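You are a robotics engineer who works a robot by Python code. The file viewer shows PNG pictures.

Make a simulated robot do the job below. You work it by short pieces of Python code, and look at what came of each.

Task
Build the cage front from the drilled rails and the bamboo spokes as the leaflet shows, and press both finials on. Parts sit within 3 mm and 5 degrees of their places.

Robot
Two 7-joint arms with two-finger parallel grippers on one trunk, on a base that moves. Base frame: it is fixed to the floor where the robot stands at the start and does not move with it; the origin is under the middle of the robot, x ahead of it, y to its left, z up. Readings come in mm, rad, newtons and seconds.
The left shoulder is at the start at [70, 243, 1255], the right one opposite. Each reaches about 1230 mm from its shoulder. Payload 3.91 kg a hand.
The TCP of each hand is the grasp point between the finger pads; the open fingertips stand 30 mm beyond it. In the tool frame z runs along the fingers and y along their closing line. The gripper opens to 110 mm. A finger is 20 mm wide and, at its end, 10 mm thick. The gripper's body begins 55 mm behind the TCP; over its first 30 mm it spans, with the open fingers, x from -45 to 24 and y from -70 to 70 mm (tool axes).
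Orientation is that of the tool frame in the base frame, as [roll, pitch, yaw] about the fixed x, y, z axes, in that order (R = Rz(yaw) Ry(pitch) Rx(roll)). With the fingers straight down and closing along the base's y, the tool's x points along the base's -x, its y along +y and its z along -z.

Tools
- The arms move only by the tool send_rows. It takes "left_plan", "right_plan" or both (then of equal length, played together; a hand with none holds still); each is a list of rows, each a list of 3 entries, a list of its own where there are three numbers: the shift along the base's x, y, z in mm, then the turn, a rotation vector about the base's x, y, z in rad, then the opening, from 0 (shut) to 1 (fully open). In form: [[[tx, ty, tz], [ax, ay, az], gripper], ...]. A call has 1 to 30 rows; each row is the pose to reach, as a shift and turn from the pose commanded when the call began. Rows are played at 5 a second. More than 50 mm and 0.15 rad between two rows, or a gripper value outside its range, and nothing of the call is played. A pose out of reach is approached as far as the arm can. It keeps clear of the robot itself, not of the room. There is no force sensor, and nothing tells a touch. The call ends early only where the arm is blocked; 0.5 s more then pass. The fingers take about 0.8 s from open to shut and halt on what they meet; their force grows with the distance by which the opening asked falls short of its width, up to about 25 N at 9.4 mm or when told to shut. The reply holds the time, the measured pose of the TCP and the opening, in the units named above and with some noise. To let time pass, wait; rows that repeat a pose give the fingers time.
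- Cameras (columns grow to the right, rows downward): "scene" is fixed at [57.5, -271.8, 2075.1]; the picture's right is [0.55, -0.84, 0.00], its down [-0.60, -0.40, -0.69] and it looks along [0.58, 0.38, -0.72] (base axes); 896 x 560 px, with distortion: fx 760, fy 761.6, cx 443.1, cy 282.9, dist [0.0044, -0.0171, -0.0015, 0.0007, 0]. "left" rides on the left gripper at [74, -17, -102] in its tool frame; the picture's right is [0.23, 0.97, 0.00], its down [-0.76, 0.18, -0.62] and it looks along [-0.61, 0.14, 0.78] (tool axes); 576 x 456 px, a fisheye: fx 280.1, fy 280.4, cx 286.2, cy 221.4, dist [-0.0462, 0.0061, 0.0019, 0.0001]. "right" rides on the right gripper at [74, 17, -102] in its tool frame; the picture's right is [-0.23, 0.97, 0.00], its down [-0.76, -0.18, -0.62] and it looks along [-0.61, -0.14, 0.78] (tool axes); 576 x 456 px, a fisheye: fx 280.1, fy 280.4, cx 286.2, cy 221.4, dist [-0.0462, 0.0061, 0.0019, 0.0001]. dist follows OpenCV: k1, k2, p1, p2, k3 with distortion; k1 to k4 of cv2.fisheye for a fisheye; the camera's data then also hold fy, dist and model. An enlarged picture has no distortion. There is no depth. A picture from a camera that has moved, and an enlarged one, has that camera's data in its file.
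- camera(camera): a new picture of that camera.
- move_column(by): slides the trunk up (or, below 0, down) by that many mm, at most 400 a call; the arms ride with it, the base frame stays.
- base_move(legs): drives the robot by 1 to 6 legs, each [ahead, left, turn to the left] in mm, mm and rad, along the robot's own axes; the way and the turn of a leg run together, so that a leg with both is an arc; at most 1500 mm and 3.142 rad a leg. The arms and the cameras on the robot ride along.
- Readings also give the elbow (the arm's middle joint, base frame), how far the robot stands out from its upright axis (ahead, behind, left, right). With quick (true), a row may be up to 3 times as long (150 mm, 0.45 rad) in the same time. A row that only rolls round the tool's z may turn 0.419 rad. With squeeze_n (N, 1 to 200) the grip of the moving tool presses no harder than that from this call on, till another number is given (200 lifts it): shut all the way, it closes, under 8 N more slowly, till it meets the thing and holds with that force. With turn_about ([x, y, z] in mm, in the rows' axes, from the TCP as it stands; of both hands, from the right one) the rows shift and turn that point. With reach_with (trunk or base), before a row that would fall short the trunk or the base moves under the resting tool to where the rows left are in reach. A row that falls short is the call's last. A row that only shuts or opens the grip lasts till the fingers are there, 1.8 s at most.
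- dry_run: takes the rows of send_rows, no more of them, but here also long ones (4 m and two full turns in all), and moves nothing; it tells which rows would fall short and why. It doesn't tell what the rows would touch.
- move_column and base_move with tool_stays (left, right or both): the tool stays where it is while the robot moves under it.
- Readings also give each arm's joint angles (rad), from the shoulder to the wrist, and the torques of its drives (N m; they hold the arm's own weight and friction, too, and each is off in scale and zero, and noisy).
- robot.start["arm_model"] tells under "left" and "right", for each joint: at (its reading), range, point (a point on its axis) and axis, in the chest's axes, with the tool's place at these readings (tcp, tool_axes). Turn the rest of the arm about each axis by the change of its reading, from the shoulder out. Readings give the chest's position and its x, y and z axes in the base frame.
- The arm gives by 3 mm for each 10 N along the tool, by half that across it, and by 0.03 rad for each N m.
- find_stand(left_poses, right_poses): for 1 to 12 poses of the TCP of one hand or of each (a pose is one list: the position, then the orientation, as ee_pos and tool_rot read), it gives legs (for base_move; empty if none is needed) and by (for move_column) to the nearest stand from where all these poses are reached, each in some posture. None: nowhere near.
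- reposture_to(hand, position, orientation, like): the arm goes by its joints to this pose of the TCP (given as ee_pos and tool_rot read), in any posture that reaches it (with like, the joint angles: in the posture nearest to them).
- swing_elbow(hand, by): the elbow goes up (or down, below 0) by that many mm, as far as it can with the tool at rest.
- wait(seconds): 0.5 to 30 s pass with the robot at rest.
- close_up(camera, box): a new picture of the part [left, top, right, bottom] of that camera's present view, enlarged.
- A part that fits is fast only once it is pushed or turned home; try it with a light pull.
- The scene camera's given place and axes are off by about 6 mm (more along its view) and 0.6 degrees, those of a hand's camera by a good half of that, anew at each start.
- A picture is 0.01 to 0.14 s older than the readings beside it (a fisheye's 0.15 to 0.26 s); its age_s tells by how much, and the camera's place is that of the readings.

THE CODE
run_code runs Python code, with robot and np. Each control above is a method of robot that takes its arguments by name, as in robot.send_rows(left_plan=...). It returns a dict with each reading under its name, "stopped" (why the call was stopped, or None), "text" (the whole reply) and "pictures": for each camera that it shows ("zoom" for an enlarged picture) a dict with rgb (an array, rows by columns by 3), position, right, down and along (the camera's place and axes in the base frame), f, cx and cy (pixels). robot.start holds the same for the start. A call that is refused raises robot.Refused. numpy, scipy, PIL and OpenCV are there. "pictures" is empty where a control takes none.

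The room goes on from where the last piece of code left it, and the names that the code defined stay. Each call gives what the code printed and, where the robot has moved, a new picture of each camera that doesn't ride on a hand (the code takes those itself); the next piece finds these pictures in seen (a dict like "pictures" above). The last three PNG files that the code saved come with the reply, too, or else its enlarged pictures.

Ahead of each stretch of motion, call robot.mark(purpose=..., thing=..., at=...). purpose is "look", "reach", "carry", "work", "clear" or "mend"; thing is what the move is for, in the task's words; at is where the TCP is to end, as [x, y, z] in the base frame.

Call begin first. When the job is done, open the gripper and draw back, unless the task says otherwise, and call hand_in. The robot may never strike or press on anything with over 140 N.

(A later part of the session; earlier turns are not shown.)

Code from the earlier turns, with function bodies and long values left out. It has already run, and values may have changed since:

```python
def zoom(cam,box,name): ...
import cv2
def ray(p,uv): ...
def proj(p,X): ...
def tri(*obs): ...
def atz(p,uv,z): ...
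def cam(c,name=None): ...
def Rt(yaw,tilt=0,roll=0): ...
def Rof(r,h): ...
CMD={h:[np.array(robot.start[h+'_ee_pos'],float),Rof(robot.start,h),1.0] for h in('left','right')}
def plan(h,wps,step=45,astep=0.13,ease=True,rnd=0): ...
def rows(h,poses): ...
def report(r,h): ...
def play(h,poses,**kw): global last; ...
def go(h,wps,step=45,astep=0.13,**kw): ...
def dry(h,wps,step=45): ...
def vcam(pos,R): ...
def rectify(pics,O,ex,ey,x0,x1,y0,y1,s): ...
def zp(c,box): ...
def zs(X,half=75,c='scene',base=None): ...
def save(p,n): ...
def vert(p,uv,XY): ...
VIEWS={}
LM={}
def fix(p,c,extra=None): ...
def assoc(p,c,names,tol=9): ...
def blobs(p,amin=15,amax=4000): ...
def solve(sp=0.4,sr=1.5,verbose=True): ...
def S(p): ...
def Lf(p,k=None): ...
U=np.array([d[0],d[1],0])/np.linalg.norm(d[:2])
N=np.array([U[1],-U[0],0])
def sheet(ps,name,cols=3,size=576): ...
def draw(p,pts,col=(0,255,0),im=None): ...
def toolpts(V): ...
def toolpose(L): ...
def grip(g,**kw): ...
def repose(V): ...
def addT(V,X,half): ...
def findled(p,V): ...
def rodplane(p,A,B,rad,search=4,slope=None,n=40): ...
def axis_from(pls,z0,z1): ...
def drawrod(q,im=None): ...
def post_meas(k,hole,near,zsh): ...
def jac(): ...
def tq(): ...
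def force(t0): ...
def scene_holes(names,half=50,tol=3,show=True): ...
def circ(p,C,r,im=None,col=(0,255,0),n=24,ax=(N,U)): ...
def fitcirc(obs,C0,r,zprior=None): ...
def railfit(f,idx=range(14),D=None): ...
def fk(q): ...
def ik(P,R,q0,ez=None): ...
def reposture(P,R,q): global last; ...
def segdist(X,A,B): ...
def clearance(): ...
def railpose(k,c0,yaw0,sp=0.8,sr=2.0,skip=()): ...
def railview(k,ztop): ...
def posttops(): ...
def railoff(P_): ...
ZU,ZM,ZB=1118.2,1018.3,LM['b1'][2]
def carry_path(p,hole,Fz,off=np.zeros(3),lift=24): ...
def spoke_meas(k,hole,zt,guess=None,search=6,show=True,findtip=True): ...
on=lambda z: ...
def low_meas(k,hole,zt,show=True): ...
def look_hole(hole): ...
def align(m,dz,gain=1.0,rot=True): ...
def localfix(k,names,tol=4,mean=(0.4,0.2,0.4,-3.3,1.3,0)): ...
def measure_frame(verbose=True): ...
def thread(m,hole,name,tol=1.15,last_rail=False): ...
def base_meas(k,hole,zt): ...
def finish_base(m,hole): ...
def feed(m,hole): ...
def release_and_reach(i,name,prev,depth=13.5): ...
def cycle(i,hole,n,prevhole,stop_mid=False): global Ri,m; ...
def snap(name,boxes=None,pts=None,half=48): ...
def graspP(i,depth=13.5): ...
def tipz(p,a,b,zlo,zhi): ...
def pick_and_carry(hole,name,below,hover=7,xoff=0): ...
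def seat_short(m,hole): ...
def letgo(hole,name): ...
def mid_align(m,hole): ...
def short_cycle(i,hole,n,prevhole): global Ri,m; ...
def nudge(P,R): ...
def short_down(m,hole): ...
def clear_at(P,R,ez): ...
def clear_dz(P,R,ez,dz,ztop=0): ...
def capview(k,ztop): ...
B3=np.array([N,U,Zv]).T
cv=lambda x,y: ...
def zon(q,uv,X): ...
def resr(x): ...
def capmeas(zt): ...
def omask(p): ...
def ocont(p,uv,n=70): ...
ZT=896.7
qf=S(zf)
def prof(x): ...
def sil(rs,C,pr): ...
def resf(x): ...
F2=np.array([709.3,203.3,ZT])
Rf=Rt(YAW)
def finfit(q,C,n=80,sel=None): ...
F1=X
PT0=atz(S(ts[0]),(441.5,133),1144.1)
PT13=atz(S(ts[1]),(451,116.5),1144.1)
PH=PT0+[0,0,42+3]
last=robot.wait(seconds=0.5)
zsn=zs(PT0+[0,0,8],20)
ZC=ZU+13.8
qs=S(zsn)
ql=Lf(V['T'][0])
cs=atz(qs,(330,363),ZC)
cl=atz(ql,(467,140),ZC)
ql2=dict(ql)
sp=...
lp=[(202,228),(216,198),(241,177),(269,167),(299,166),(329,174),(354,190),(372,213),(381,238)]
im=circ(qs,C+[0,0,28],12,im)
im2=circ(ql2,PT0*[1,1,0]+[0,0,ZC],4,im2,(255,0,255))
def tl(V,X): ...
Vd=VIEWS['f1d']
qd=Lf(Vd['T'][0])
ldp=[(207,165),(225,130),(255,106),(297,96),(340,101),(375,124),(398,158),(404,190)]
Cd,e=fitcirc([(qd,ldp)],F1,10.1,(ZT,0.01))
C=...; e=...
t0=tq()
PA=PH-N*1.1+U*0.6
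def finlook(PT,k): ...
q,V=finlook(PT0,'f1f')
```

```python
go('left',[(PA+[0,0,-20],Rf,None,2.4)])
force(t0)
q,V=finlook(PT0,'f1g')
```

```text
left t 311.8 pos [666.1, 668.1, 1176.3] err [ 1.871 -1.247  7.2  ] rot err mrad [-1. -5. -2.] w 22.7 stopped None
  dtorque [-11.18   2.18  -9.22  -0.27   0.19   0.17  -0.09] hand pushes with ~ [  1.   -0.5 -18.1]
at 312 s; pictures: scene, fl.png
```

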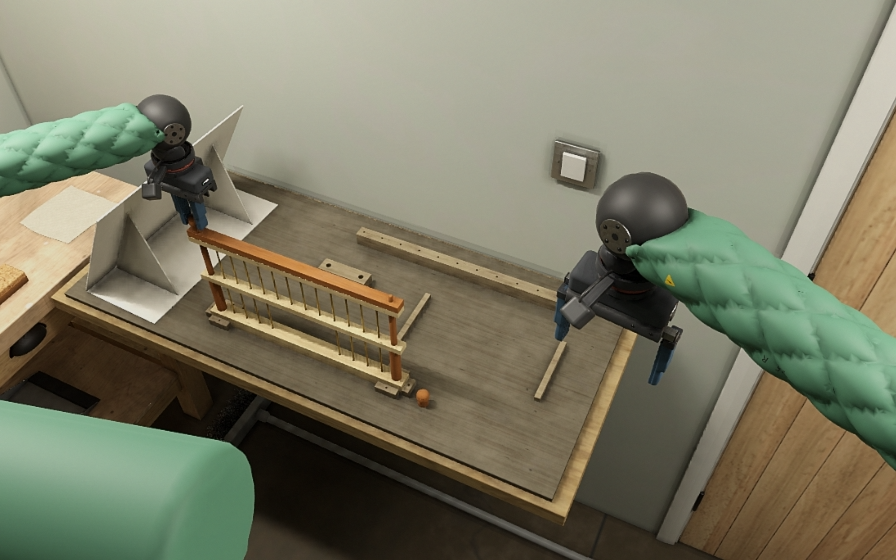

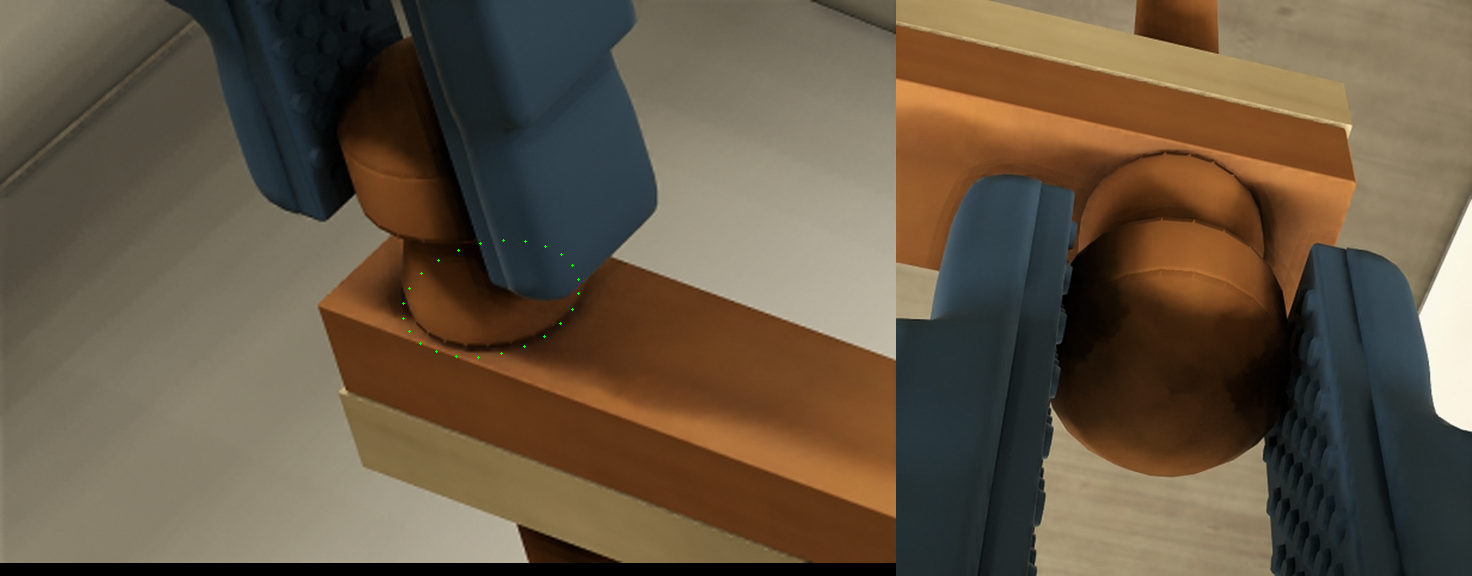

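```python
last=robot.wait(seconds=0.5);force(t0);print(last['left_ee_pos'])
z=zs(PT0+[0,0,-9],11);V=snap('f1h',pts=[PT0+[0,0,-12]-N*5],half=30)
save(z['rgb'],'a');save(cv2.resize(V['T'][0]['rgb'],None,fx=1.5,fy=1.5,interpolation=cv2.INTER_CUBIC),'b')
```

```text
dtorque [-10.26   2.97  -8.87   0.08   0.09   0.1   -0.03] hand pushes with ~ [  0.6  -0.2 -17.1]
[666.2, 668.1, 1176.1]
at 312 s; pictures: scene, a.png, b.png
```

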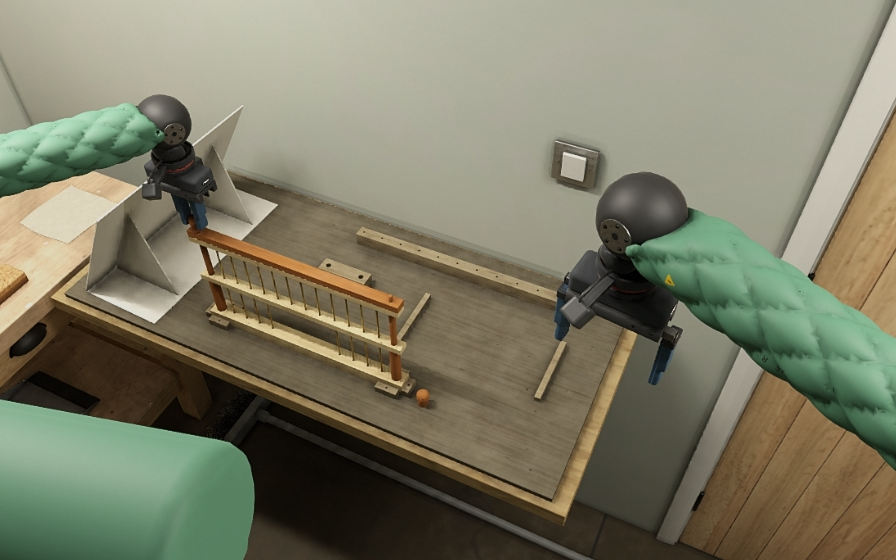

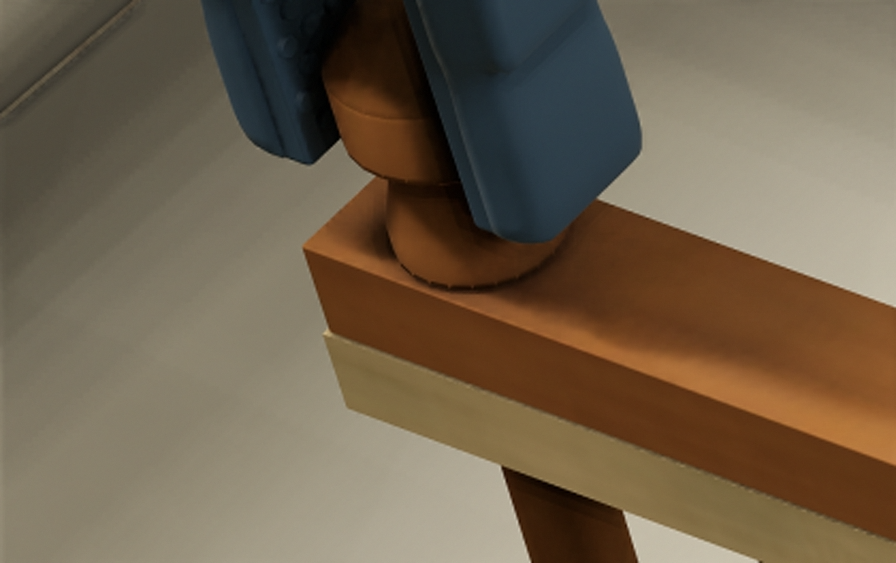

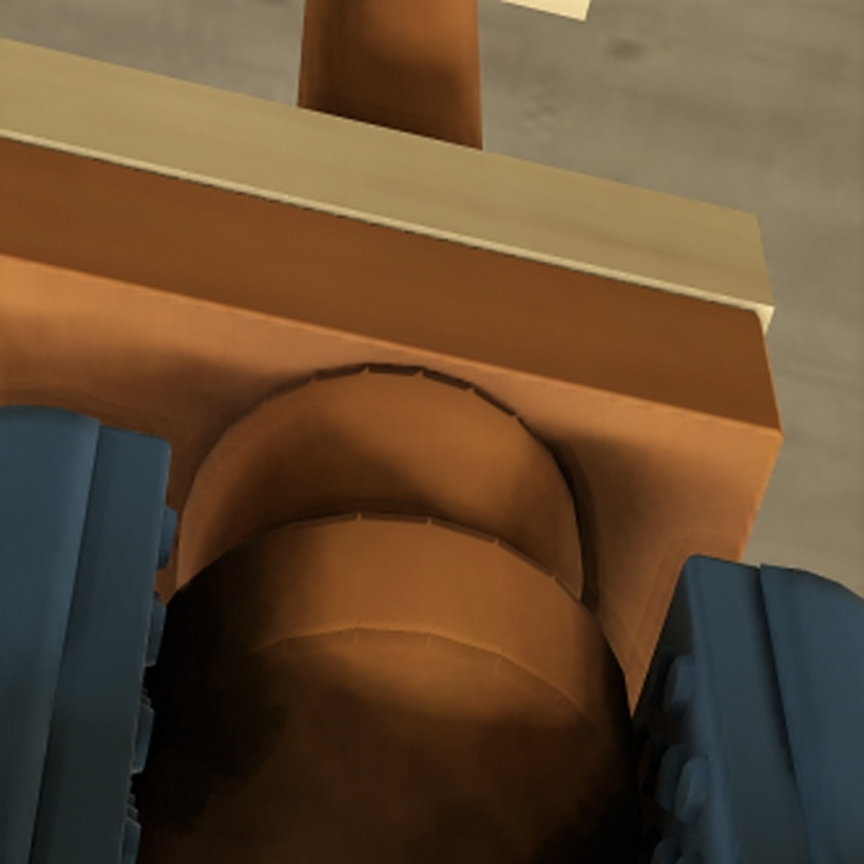

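```python
qs=S(z);ql=Lf(V['T'][0])
cs=atz(qs,(303,247),ZC);cl=atz(ql,cv(782,433),ZC);print(cs,cl)
ql2=dict(ql);ql2['position']=ql['position']+(cs-cl)
sp=[(391,247),(401,264),(415,277),(431,285),(450,289),(470,289),(490,287),(510,281),(530,272),(548,258)]
lp=[cv(*p) for p in [(180,530),(194,474),(226,428),(270,395),(316,374),(366,364),(421,368),(474,386),(520,414),(556,456),(577,510)]]
for r in (10.0,10.2):
    C,e=fitcirc([(qs,sp),(ql2,lp)],PT0*[1,1,0]+[0,0,ZC],r,(ZC+1,3));print(r,C,e,'rel corner',((C-cs)@B3).round(2))
print('post rel corner before',((PT0-np.array([652.4,684.8,1132]))@B3).round(2))
```

```text
[ 653.7  684.9 1132. ] [ 653.9  684.4 1132. ]
10.0 [ 666.27  668.31 1133.15] 0.25 rel corner [ 10.23 -18.13   1.15]
10.2 [ 666.5   668.42 1133.14] 0.22 rel corner [ 10.47 -18.05   1.14]
post rel corner before [ 10.75 -17.5   12.1 ]
at 312 s; pictures: none, as the robot has not moved
```

```python
go('left',[(PA+[0,0,-24.5],Rf,None,2.3)])
force(t0)
z2=zs(PT0+[0,0,-9],11);sheet([z,z2],'a',2)
```

```text
left t 313.1 pos [665.7, 669.7, 1172.6] err [1.471 0.353 8.   ] rot err mrad [-1. -5.  0.] w 22.7 stopped None
  dtorque [-11.49   2.55  -8.97   0.1    0.     0.18  -0.03] hand pushes with ~ [  1.2  -0.1 -18. ]
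at 313 s; pictures: scene, a.png
```

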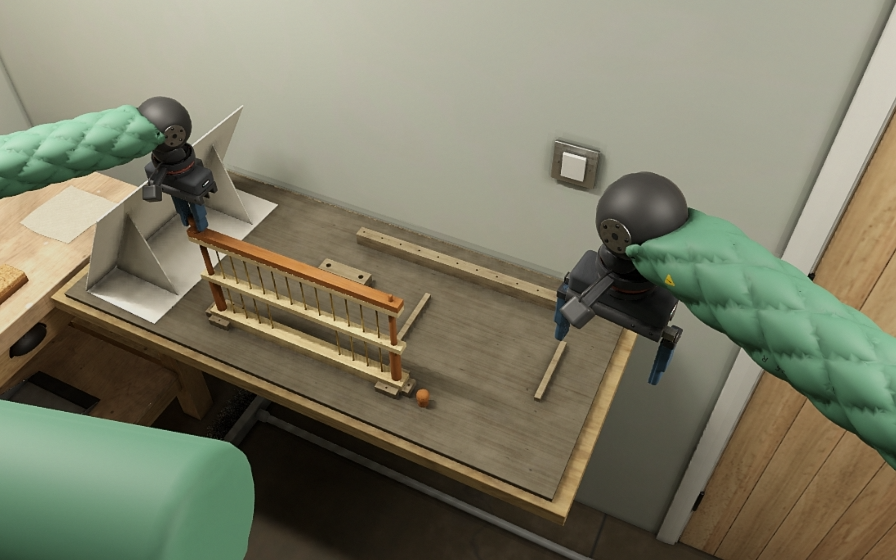

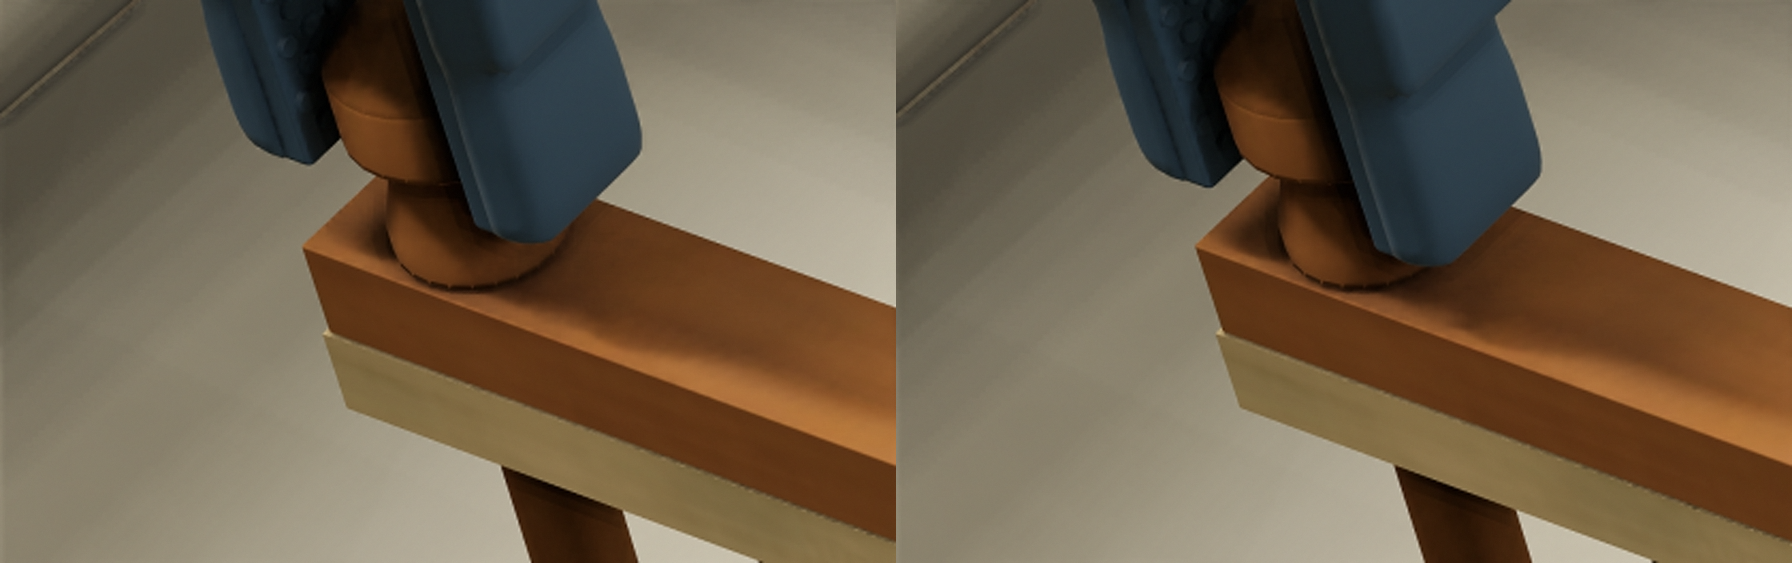

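```python
go('left',[(PA+[0,0,-14],Rf,None,5),(PA+[0,0,-10.2],Rf,None,2)])
force(t0)
z3=zs(PT0+[0,0,-9],11);z4=zs(LM['B0'],20);sheet([z3,z4],'a',2)
```

```text
left t 315.3 pos [664.9, 668.4, 1180.3] err [ 0.671 -0.947  1.4  ] rot err mrad [ 2. -2. -1.] w 22.6 stopped None
  dtorque [ 0.57  0.82  0.32 -0.17  0.16 -0.12 -0.11] hand pushes with ~ [-0.9 -0.2  1. ]
at 315 s; pictures: scene, a.png
```

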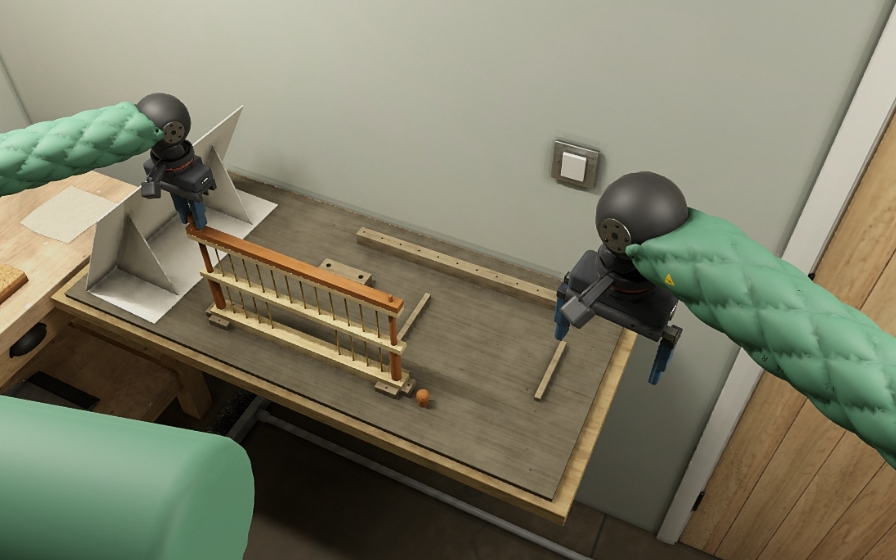

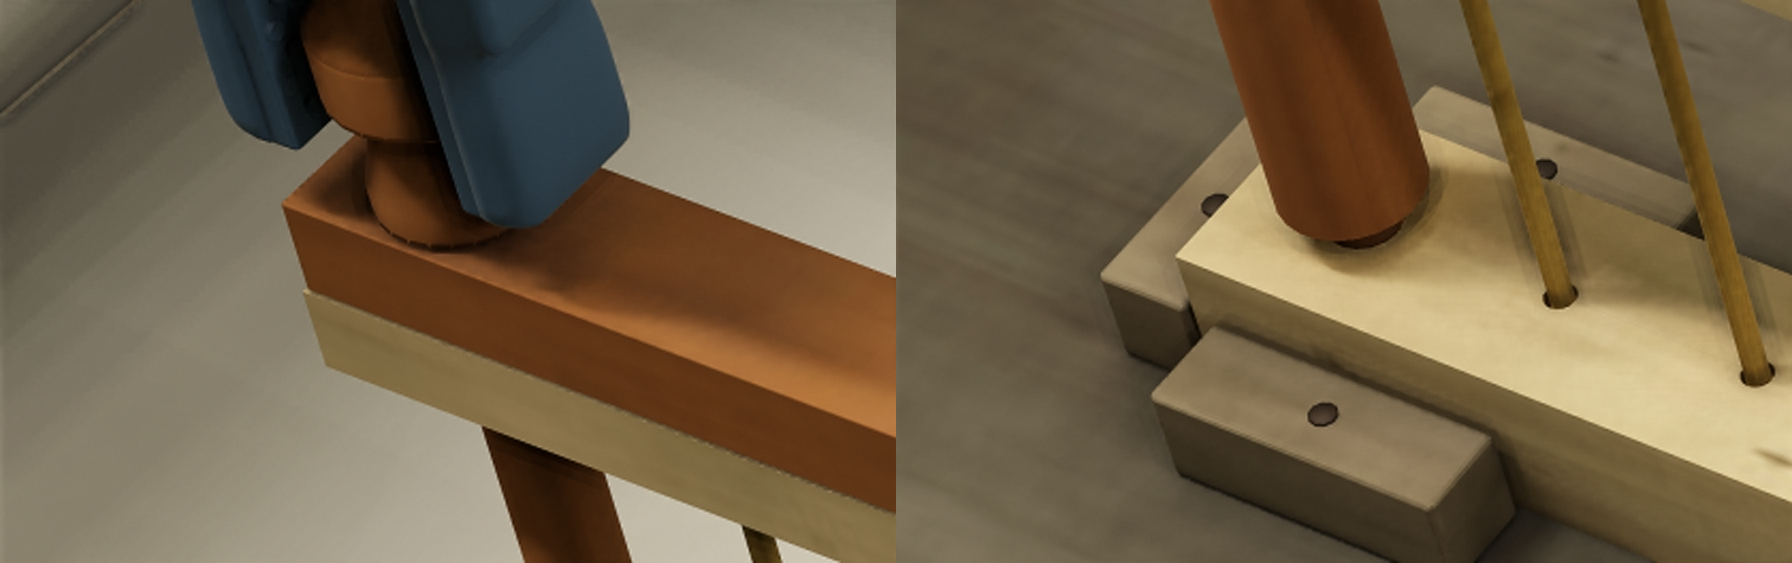

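```python
go('left',[(PA+[0.5,0,-19.8],Rf,None,2.5)])
force(t0)
z3=zs(PT0+[0,0,-9],11);z4=zs(LM['B0'],20);sheet([z3,z4],'a',2)
```

```text
left t 316.4 pos [664.0, 669.0, 1172.4] err [-0.729 -0.347  3.1  ] rot err mrad [ 2. -3. -1.] w 22.6 stopped None
  dtorque [-2.97  0.88 -2.13 -0.54  0.03 -0.03 -0.08] hand pushes with ~ [-0.1  0.3 -4.2]
at 316 s; pictures: scene, a.png
```

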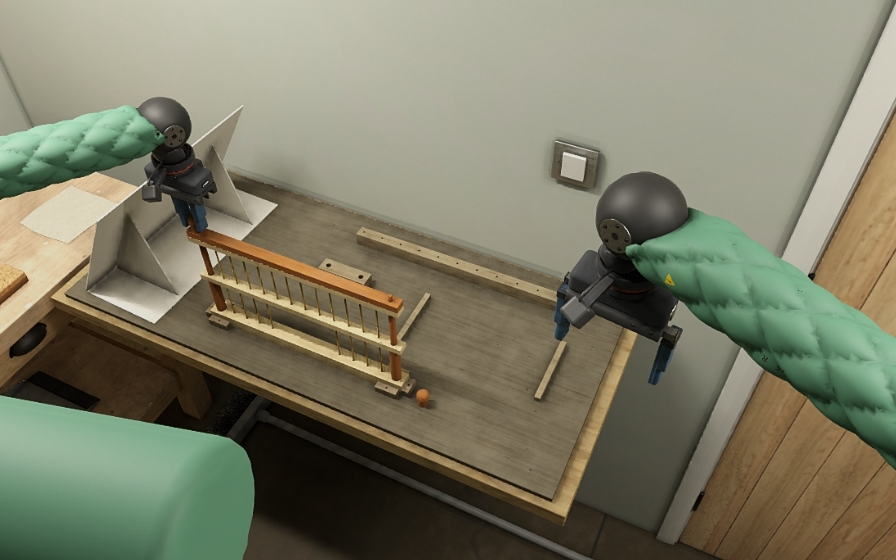

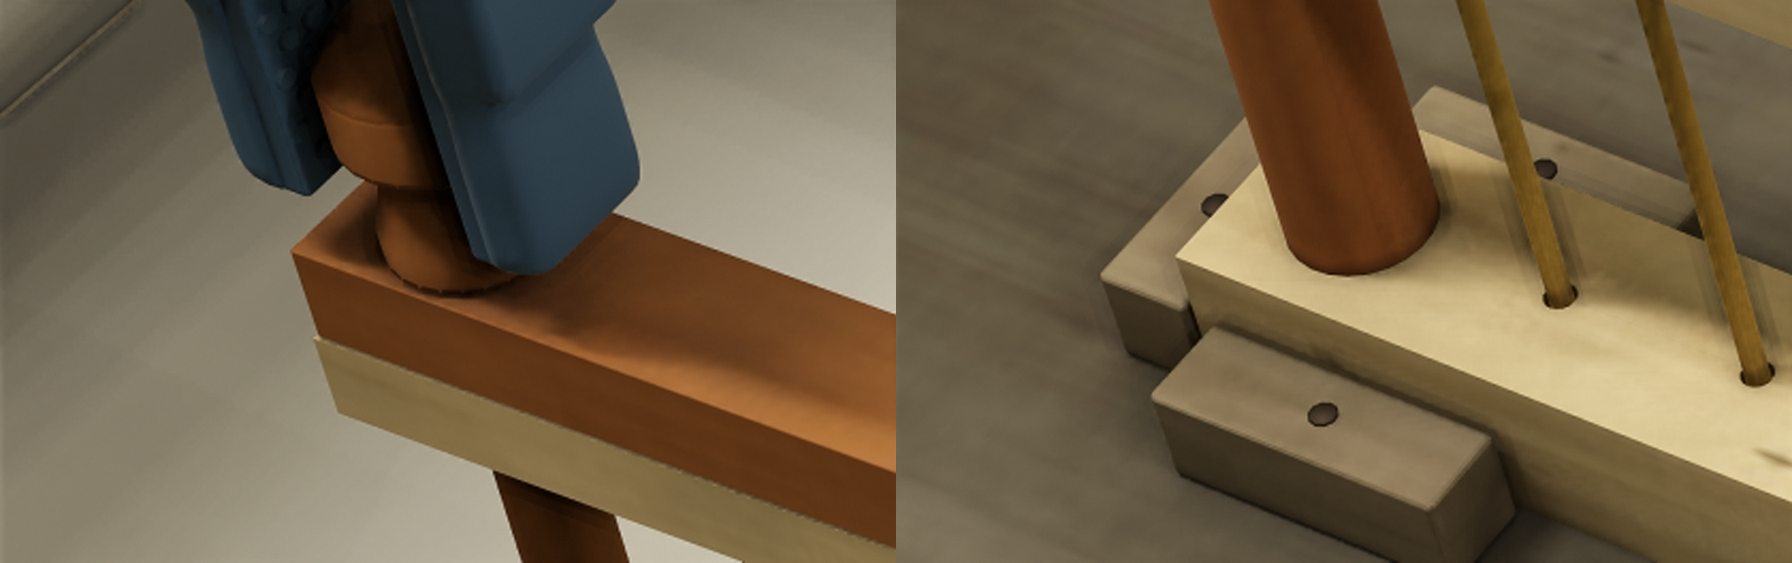

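```python
qn=np.array(last['left_joint angles'])
for yw in (40,55,70,85):
    for tl_ in (15,22,30):
        R_=Rt(yw,tl_);P_=F2+[0,0,23]-19*R_[:,2]
        a=clear_dz(P_,R_,1385,0);b=clear_dz(P_+[9,66,250],R_,1480,0)
        print(yw,tl_,a,b[0])
```

```text
40 15 (array([ 1.54,  0.69, -2.13,  1.89,  1.08, -1.15,  2.09]), np.float64(0.0), array([ 506.,  562., 1385.]), 88, 115) [ 1.78  0.92 -1.92  2.04  1.34 -1.41  1.84]
40 22 (array([ 1.54,  0.66, -2.16,  1.91,  0.95, -1.21,  2.19]), np.float64(0.0), array([ 514.,  551., 1385.]), 105, 138) [ 1.78  0.91 -1.94  2.08  1.21 -1.45  1.91]
40 30 (array([ 1.54,  0.63, -2.2 ,  1.93,  0.82, -1.3 ,  2.3 ]), np.float64(0.0), array([ 525.,  535., 1385.]), 123, 162) [ 1.78  0.89 -1.96  2.12  1.07 -1.51  1.99]
55 15 (array([ 1.54,  0.67, -2.13,  1.86,  1.14, -1.2 ,  2.32]), np.float64(0.0), array([ 514.,  552., 1385.]), 84, 120) [ 1.77  0.89 -1.92  2.01  1.37 -1.48  2.09]
55 22 (array([ 1.54,  0.63, -2.15,  1.87,  1.04, -1.28,  2.4 ]), np.float64(0.0), array([ 525.,  536., 1385.]), 100, 143) [ 1.77  0.87 -1.93  2.04  1.27 -1.54  2.15]
55 30 (array([ 1.54,  0.58, -2.19,  1.88,  0.95, -1.38,  2.49]), np.float64(0.0), array([ 538.,  514., 1385.]), 114, 167) [ 1.76  0.84 -1.95  2.07  1.15 -1.62  2.22]
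70 15 (array([ 1.54,  0.64, -2.12,  1.83,  1.21, -1.24,  2.54]), np.float64(0.0), array([ 520.,  543., 1385.]), 79, 122) [ 1.77  0.87 -1.91  1.98  1.42 -1.53  2.34]
70 22 (array([ 1.54,  0.6 , -2.15,  1.83,  1.15, -1.33,  2.61]), np.float64(0.0), array([ 533.,  523., 1385.]), 92, 145) [ 1.76  0.84 -1.92  2.    1.34 -1.61  2.39]
70 30 (array([ 1.54,  0.55, -2.18,  1.82,  1.09, -1.44,  2.67]), np.float64(0.0), array([ 547.,  497., 1385.]), 104, 170) [ 1.76  0.8  -1.94  2.01  1.25 -1.71  2.43]
85 15 (array([ 1.54,  0.63, -2.12,  1.8 ,  1.29, -1.27,  2.75]), np.float64(0.0), array([ 525.,  535., 1385.]), 73, 123) [ 1.76  0.85 -1.91  1.95  1.48 -1.57  2.57]
85 22 (array([ 1.54,  0.58, -2.14,  1.78,  1.26, -1.37,  2.8 ]), np.float64(0.0), array([ 539.,  513., 1385.]), 83, 146) [ 1.76  0.81 -1.91  1.95  1.42 -1.66  2.61]
85 30 (array([ 1.54,  0.52, -2.17,  1.76,  1.23, -1.47,  2.84]), np.float64(0.0), array([ 554.,  485., 1385.]), 93, 170) [ 1.75  0.76 -1.93  1.95  1.36 -1.77  2.65]
at 316 s; pictures: none, as the robot has not moved
```

```python
Rg=Rt(68,24);zt=Rg[:,2]
PF2=F2+[0,0,22.5]-18*zt
P=CMD['left'][0].copy()
robot.mark(purpose='clear',thing='finial',at=(P+[0,0,50]).tolist())
grip(0.4)
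go('left',[(P+[0,0,52],Rf,0.4,26)])
robot.mark(purpose='reach',thing='finial',at=PF2.tolist())
wp=[(np.array([695,300,1235.]),Rt(55,18),0.42),(np.array([688,175,1170.]),Rg,0.42),(PF2-120*zt,Rg,0.42),(PF2-42*zt,Rg,0.42,35)]
dry('left',wp)
go('left',wp);clearance()
V=snap('f2a',pts=[F2+[0,0,18]],half=40)
sheet([V['L'],V['T'][0]],'f2a',2)
ts=[zs(PT0+[0,0,-5],26),zs(PT13+[0,0,-14],26)];sheet(ts,'ss',2)
```

```text
left t 317.0 pos [664.9, 669.4, 1167.5] err [ 0.171  0.053 -1.8  ] rot err mrad [-0. -2. -1.] w 43.6 stopped None
left t 318.4 pos [666.5, 667.2, 1222.2] err [ 1.771 -2.147  0.9  ] rot err mrad [ 2. -2. -1.] w 43.6 stopped None
18 every row is in reach
left t 323.1 pos [701.2, 181.9, 974.8] err [1.042 1.227 0.787] rot err mrad [ 3.  1. -0.] w 45.9 stopped None
  elbow [537.2, 518.5, 1415.1] forearm axis to frame top 122
at 323 s; pictures: scene, f2a.png, ss.png
```

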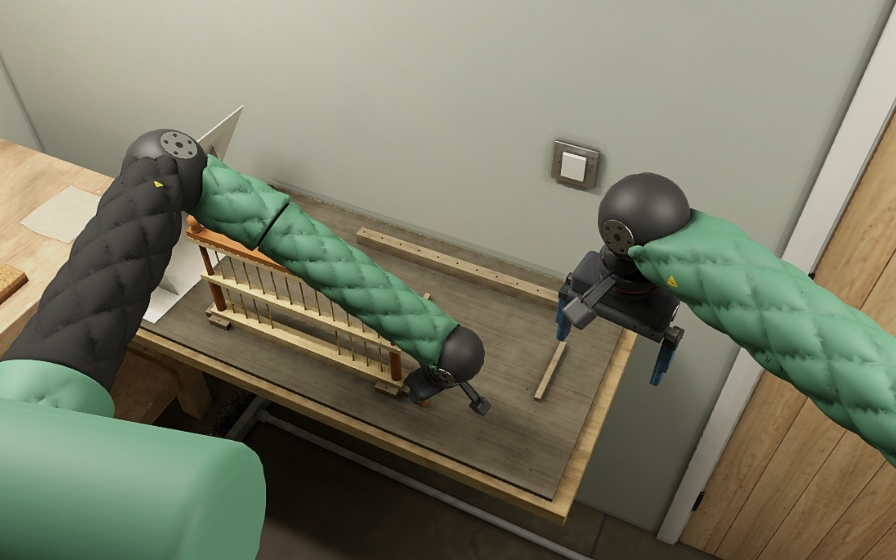

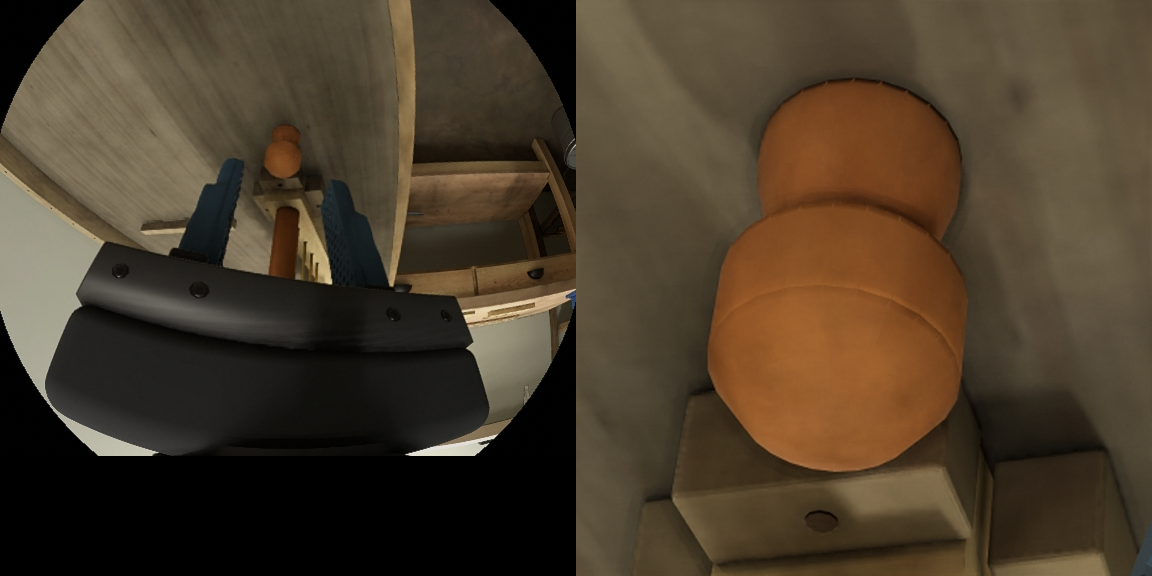

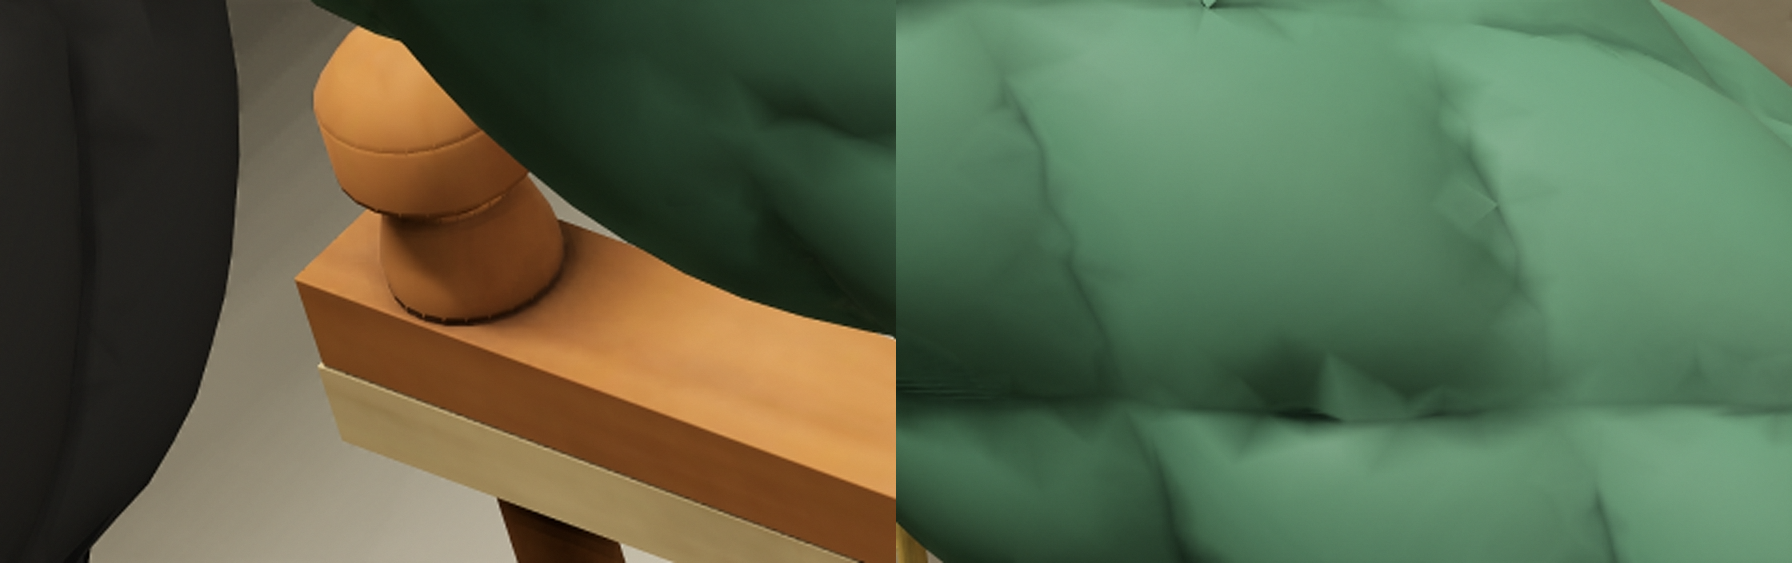

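```python
ql=Lf(V['T'][0])
lp=[(187,140),(198,113),(220,93),(250,82),(279,79),(307,82),(335,91),(358,105),(376,126),(385,152)]
sp=[(381,312),(391,328),(406,341),(425,352),(446,358),(468,358),(490,354),(511,346),(528,334),(540,318),(547,300)]
C,e=fitcirc([(qf,sp),(ql,lp)],F2,10.15,(ZT,2));print(C,e)
Ch,e=fitcirc([(ql,lp)],F2,10.15,(ZT-0.7,0.01));print(Ch,e)
Cn=(C+Ch)/2;assert np.linalg.norm(Cn-F2)<4
PF2=Cn+[0,0,23]-18*zt;print(PF2)
go('left',[(PF2-22*zt,Rg,0.40,16),(PF2,Rg,0.36,11)]);clearance()
grip(0.0);print(last['left_width'])
V=snap('f2b',pts=[F2+[0,0,18]],half=48)
sheet([V['L'],V['T'][0]],'f2b',2)
```

```text
[710.6  204.18 895.47] 1.1
[711.3  204.23 896.  ] 0.3
[708.207 197.417 935.179]
left t 325.1 pos [707.6, 197.5, 935.9] err [-0.607  0.083  0.721] rot err mrad [ 1.  2. -0.] w 39.3 stopped None
  elbow [530.6, 528.1, 1382.9] forearm axis to frame top 94
left t 325.7 pos [708.0, 197.9, 936.0] err [-0.207  0.483  0.821] rot err mrad [2. 4. 1.] w 22.6 stopped None
22.6
at 326 s; pictures: scene, f2b.png
```

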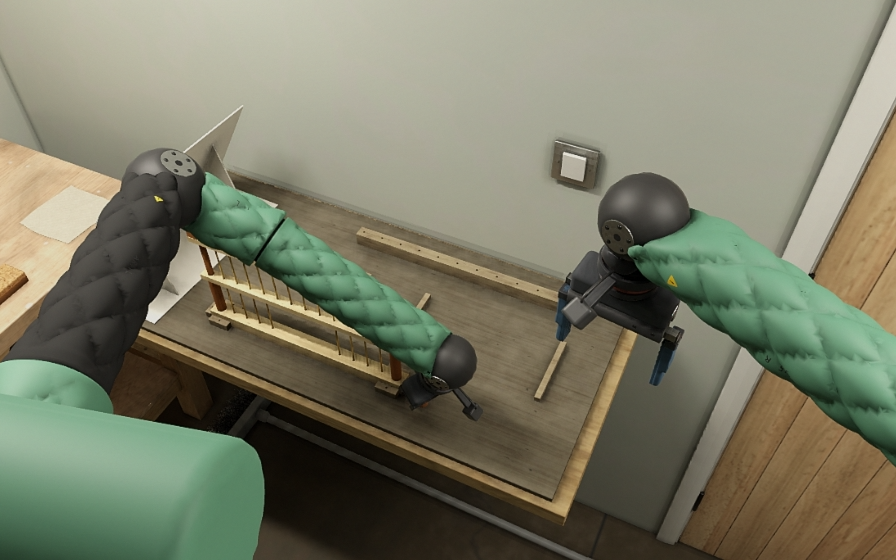

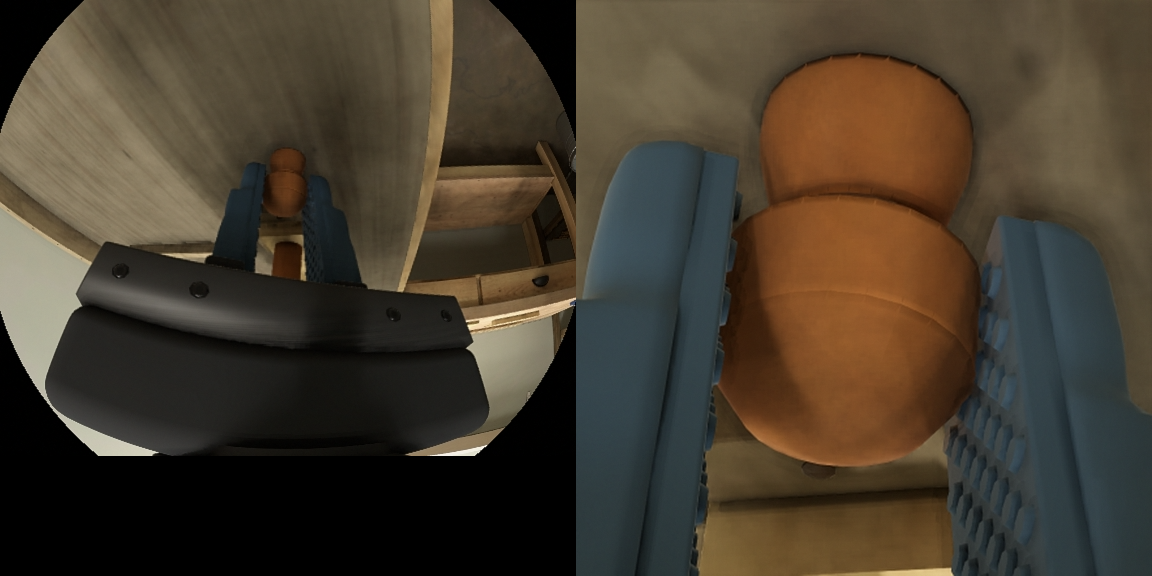

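```python
OFF2=PF2-Cn
PH=PT13+OFF2+[0,0,4]
robot.mark(purpose='carry',thing='finial',at=(PT13+OFF2+[0,0,-11]).tolist())
go('left',[(PF2-30*zt+[0,0,5],Rg,None,22),(PF2+[-10,-25,90],Rg,None),(PF2+[-6,-12,225],Rg,None),(PH+[-5,-32,26],Rg,None),(PH+[0,0,12],Rg,None,22),(PH,Rg,None,6)]);clearance()
last=robot.wait(seconds=0.5)
V=snap('f2c',pts=[PT13+[0,0,8]],half=56)
zsn=zs(PT13+[0,0,4],20)
sheet([zsn,V['T'][0]],'f2c',2);print(last['left_ee_pos'])
```

```text
left t 329.2 pos [716.2, 263.1, 1187.5] err [ 0.243  0.188 -0.044] rot err mrad [ 1.  0. -1.] w 22.6 stopped None
  elbow [453.7, 615.2, 1511.5] forearm axis to frame top 233
[716.2, 263.1, 1187.5]
at 330 s; pictures: scene, f2c.png
```

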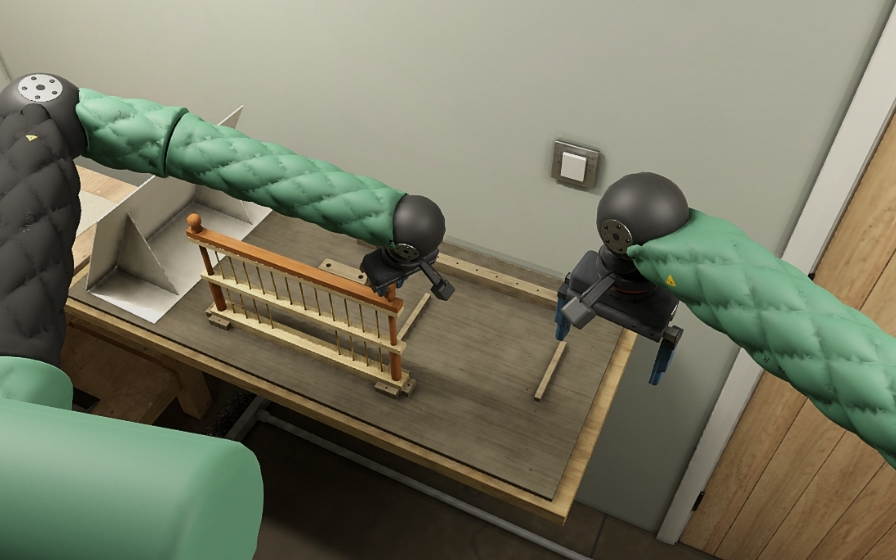

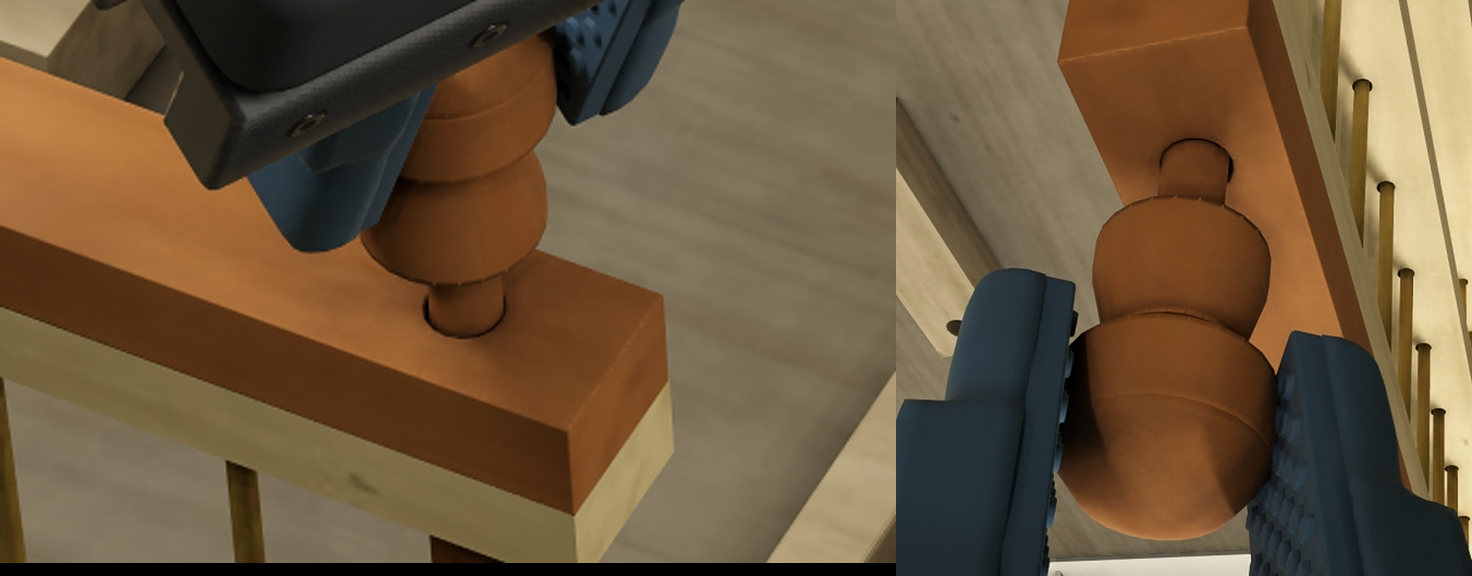

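```python
qs=S(zsn);ql=Lf(V['T'][0])
d=[atz(qs,a,ZC)-atz(ql,b,ZC) for a,b in(((568,432),(351,27)),((663,296),(163,61)))];print(d)
ql2=dict(ql);ql2['position']=ql['position']+np.mean(d,0)
tb_s=[(428,314),(433,327),(447,335),(465,337),(483,333),(497,324),(503,311)]
tb_l=[(266,165),(274,148),(287,141),(301,139),(316,143),(328,151),(333,165)]
Ts,e1=fitcirc([(qs,tb_s)],PT13*[1,1,0]+[0,0,ZC],4,(ZC,.01));Tl,e2=fitcirc([(ql2,tb_l)],PT13*[1,1,0]+[0,0,ZC],4,(ZC,.01));print('tenon',Ts,e1,Tl,e2,PT13)
sp=[(362,238),(371,257),(386,271),(405,280),(424,284),(445,285),(467,283),(488,278),(507,269),(524,257),(538,240),(546,218)]
lp=[(200,243),(208,222),(229,205),(253,197),(280,195),(304,198),(328,205),(349,218),(366,236),(375,260)]
T_=(Ts+Tl)/2
for nm,ob,zp_ in(('scene',[(qs,sp)],(1147,0.01)),('hand',[(ql2,lp)],(1147,0.01)),('scene',[(qs,sp)],(1145,0.01)),('hand',[(ql2,lp)],(1145,0.01)),('both',[(qs,sp),(ql2,lp)],(1147,2))):
    C,e=fitcirc(ob,PT13+[0,0,3],10.1,zp_);print(nm,C,e,((C-T_)@B3).round(2))
im=circ(qs,C,10.1);im=circ(qs,T_,4,im,(255,0,255));im=circ(qs,C+[0,0,18],12,im);im=circ(qs,C+[0,0,28],12,im)
im2=circ(ql2,C,10.1);im2=circ(ql2,C+[0,0,18],12,im2);im2=circ(ql2,C+[0,0,28],12,im2);im2=circ(ql2,T_,4,im2,(255,0,255))
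sheet([im,im2],'f2e',2)
```

```text
[array([-0.4,  0.5,  0. ]), array([-0.2,  0.6,  0. ])]
tenon [ 718.24  269.79 1132.  ] 0.13 [ 718.55  269.66 1132.  ] 0.12 [ 718.7  269.7 1144.1]
scene [ 717.81  270.41 1147.  ] 0.3 [-0.49  0.76 15.  ]
hand [ 718.77  269.16 1147.  ] 0.2 [ 0.3  -0.61 15.  ]
scene [ 719.22  271.56 1145.  ] 0.29 [ 1.06  1.71 13.  ]
hand [ 719.28  271.17 1145.  ] 0.17 [ 1.07  1.31 13.  ]
both [ 719.48  271.74 1144.55] 0.29 [ 1.35  1.85 12.55]
at 330 s; pictures: f2e.png
```

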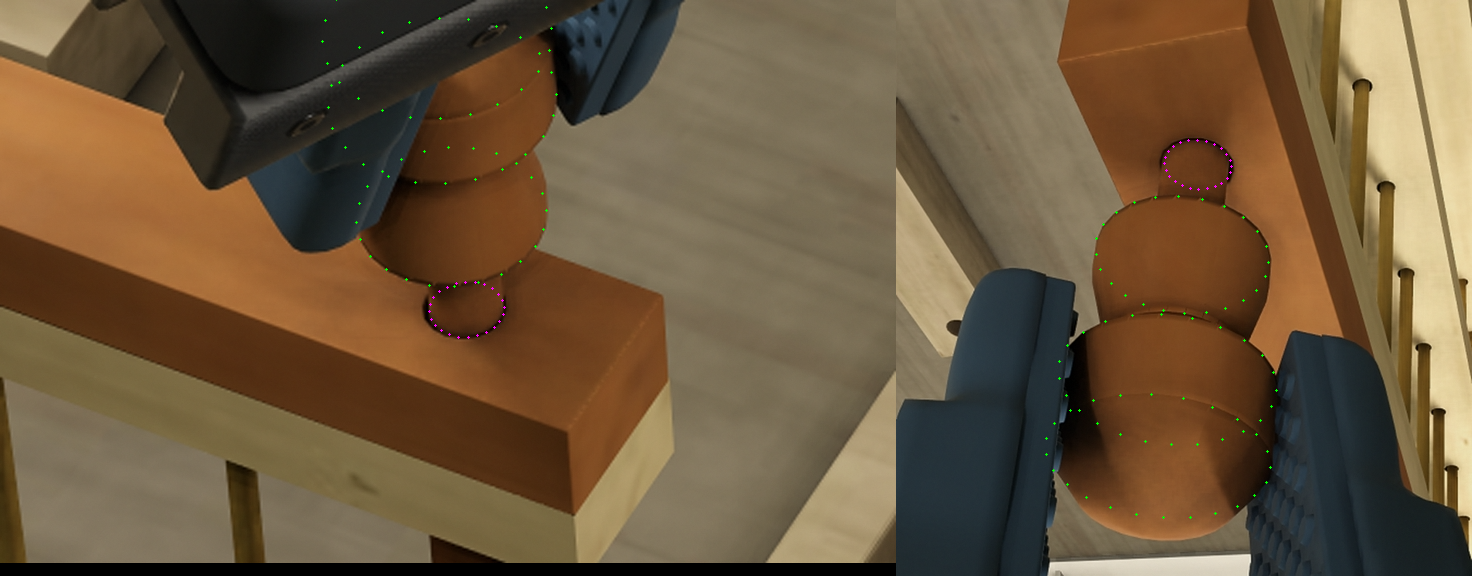

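```python
t0=tq()
PA=PH-N*0.9-U*1.5
robot.mark(purpose='work',thing='finial',at=(PA+[0,0,-11.8]).tolist())
go('left',[(PA+[0,0,-0.2],Rg,None,1.0),(PA+[0,0,-3.5],Rg,None,1.7),(PA+[0,0,-8],Rg,None,2.5)])
Fo=force(t0)
za=zs(PT13+[0,0,-4],20)
if Fo[2]>-6:
    go('left',[(PA+[0,0,-19.5],Rg,None,2.5)]);force(t0)
last=robot.wait(seconds=0.5);force(t0)
zb=zs(PT13+[0,0,-4],20);V=snap('f2d',pts=[PT13+[0,0,-2]],half=56)
sheet([za,zb],'a',2);save(cv2.resize(V['T'][0]['rgb'],None,fx=1.5,fy=1.5,interpolation=cv2.INTER_CUBIC),'b')
```

```text
left t 331.6 pos [717.5, 260.8, 1178.6] err [ 2.233 -0.505 -0.944] rot err mrad [ 1. -1.  1.] w 22.6 stopped None
  dtorque [ 0.15 -0.9  -0.3  -0.02 -0.02  0.03  0.01] hand pushes with ~ [ 0.2 -0.1 -0.4]
left t 333.2 pos [714.4, 258.9, 1175.8] err [-0.867 -2.405  7.756] rot err mrad [ 6. -5.  1.] w 22.6 stopped None
  dtorque [-10.26  -0.44  -7.     0.83   0.97   1.19   0.09] hand pushes with ~ [  0.4  -1.2 -16.5]
  dtorque [-10.34  -0.17  -7.1    0.98   1.08   1.23   0.03] hand pushes with ~ [  0.   -1.4 -16.8]
at 334 s; pictures: scene, a.png, b.png
```

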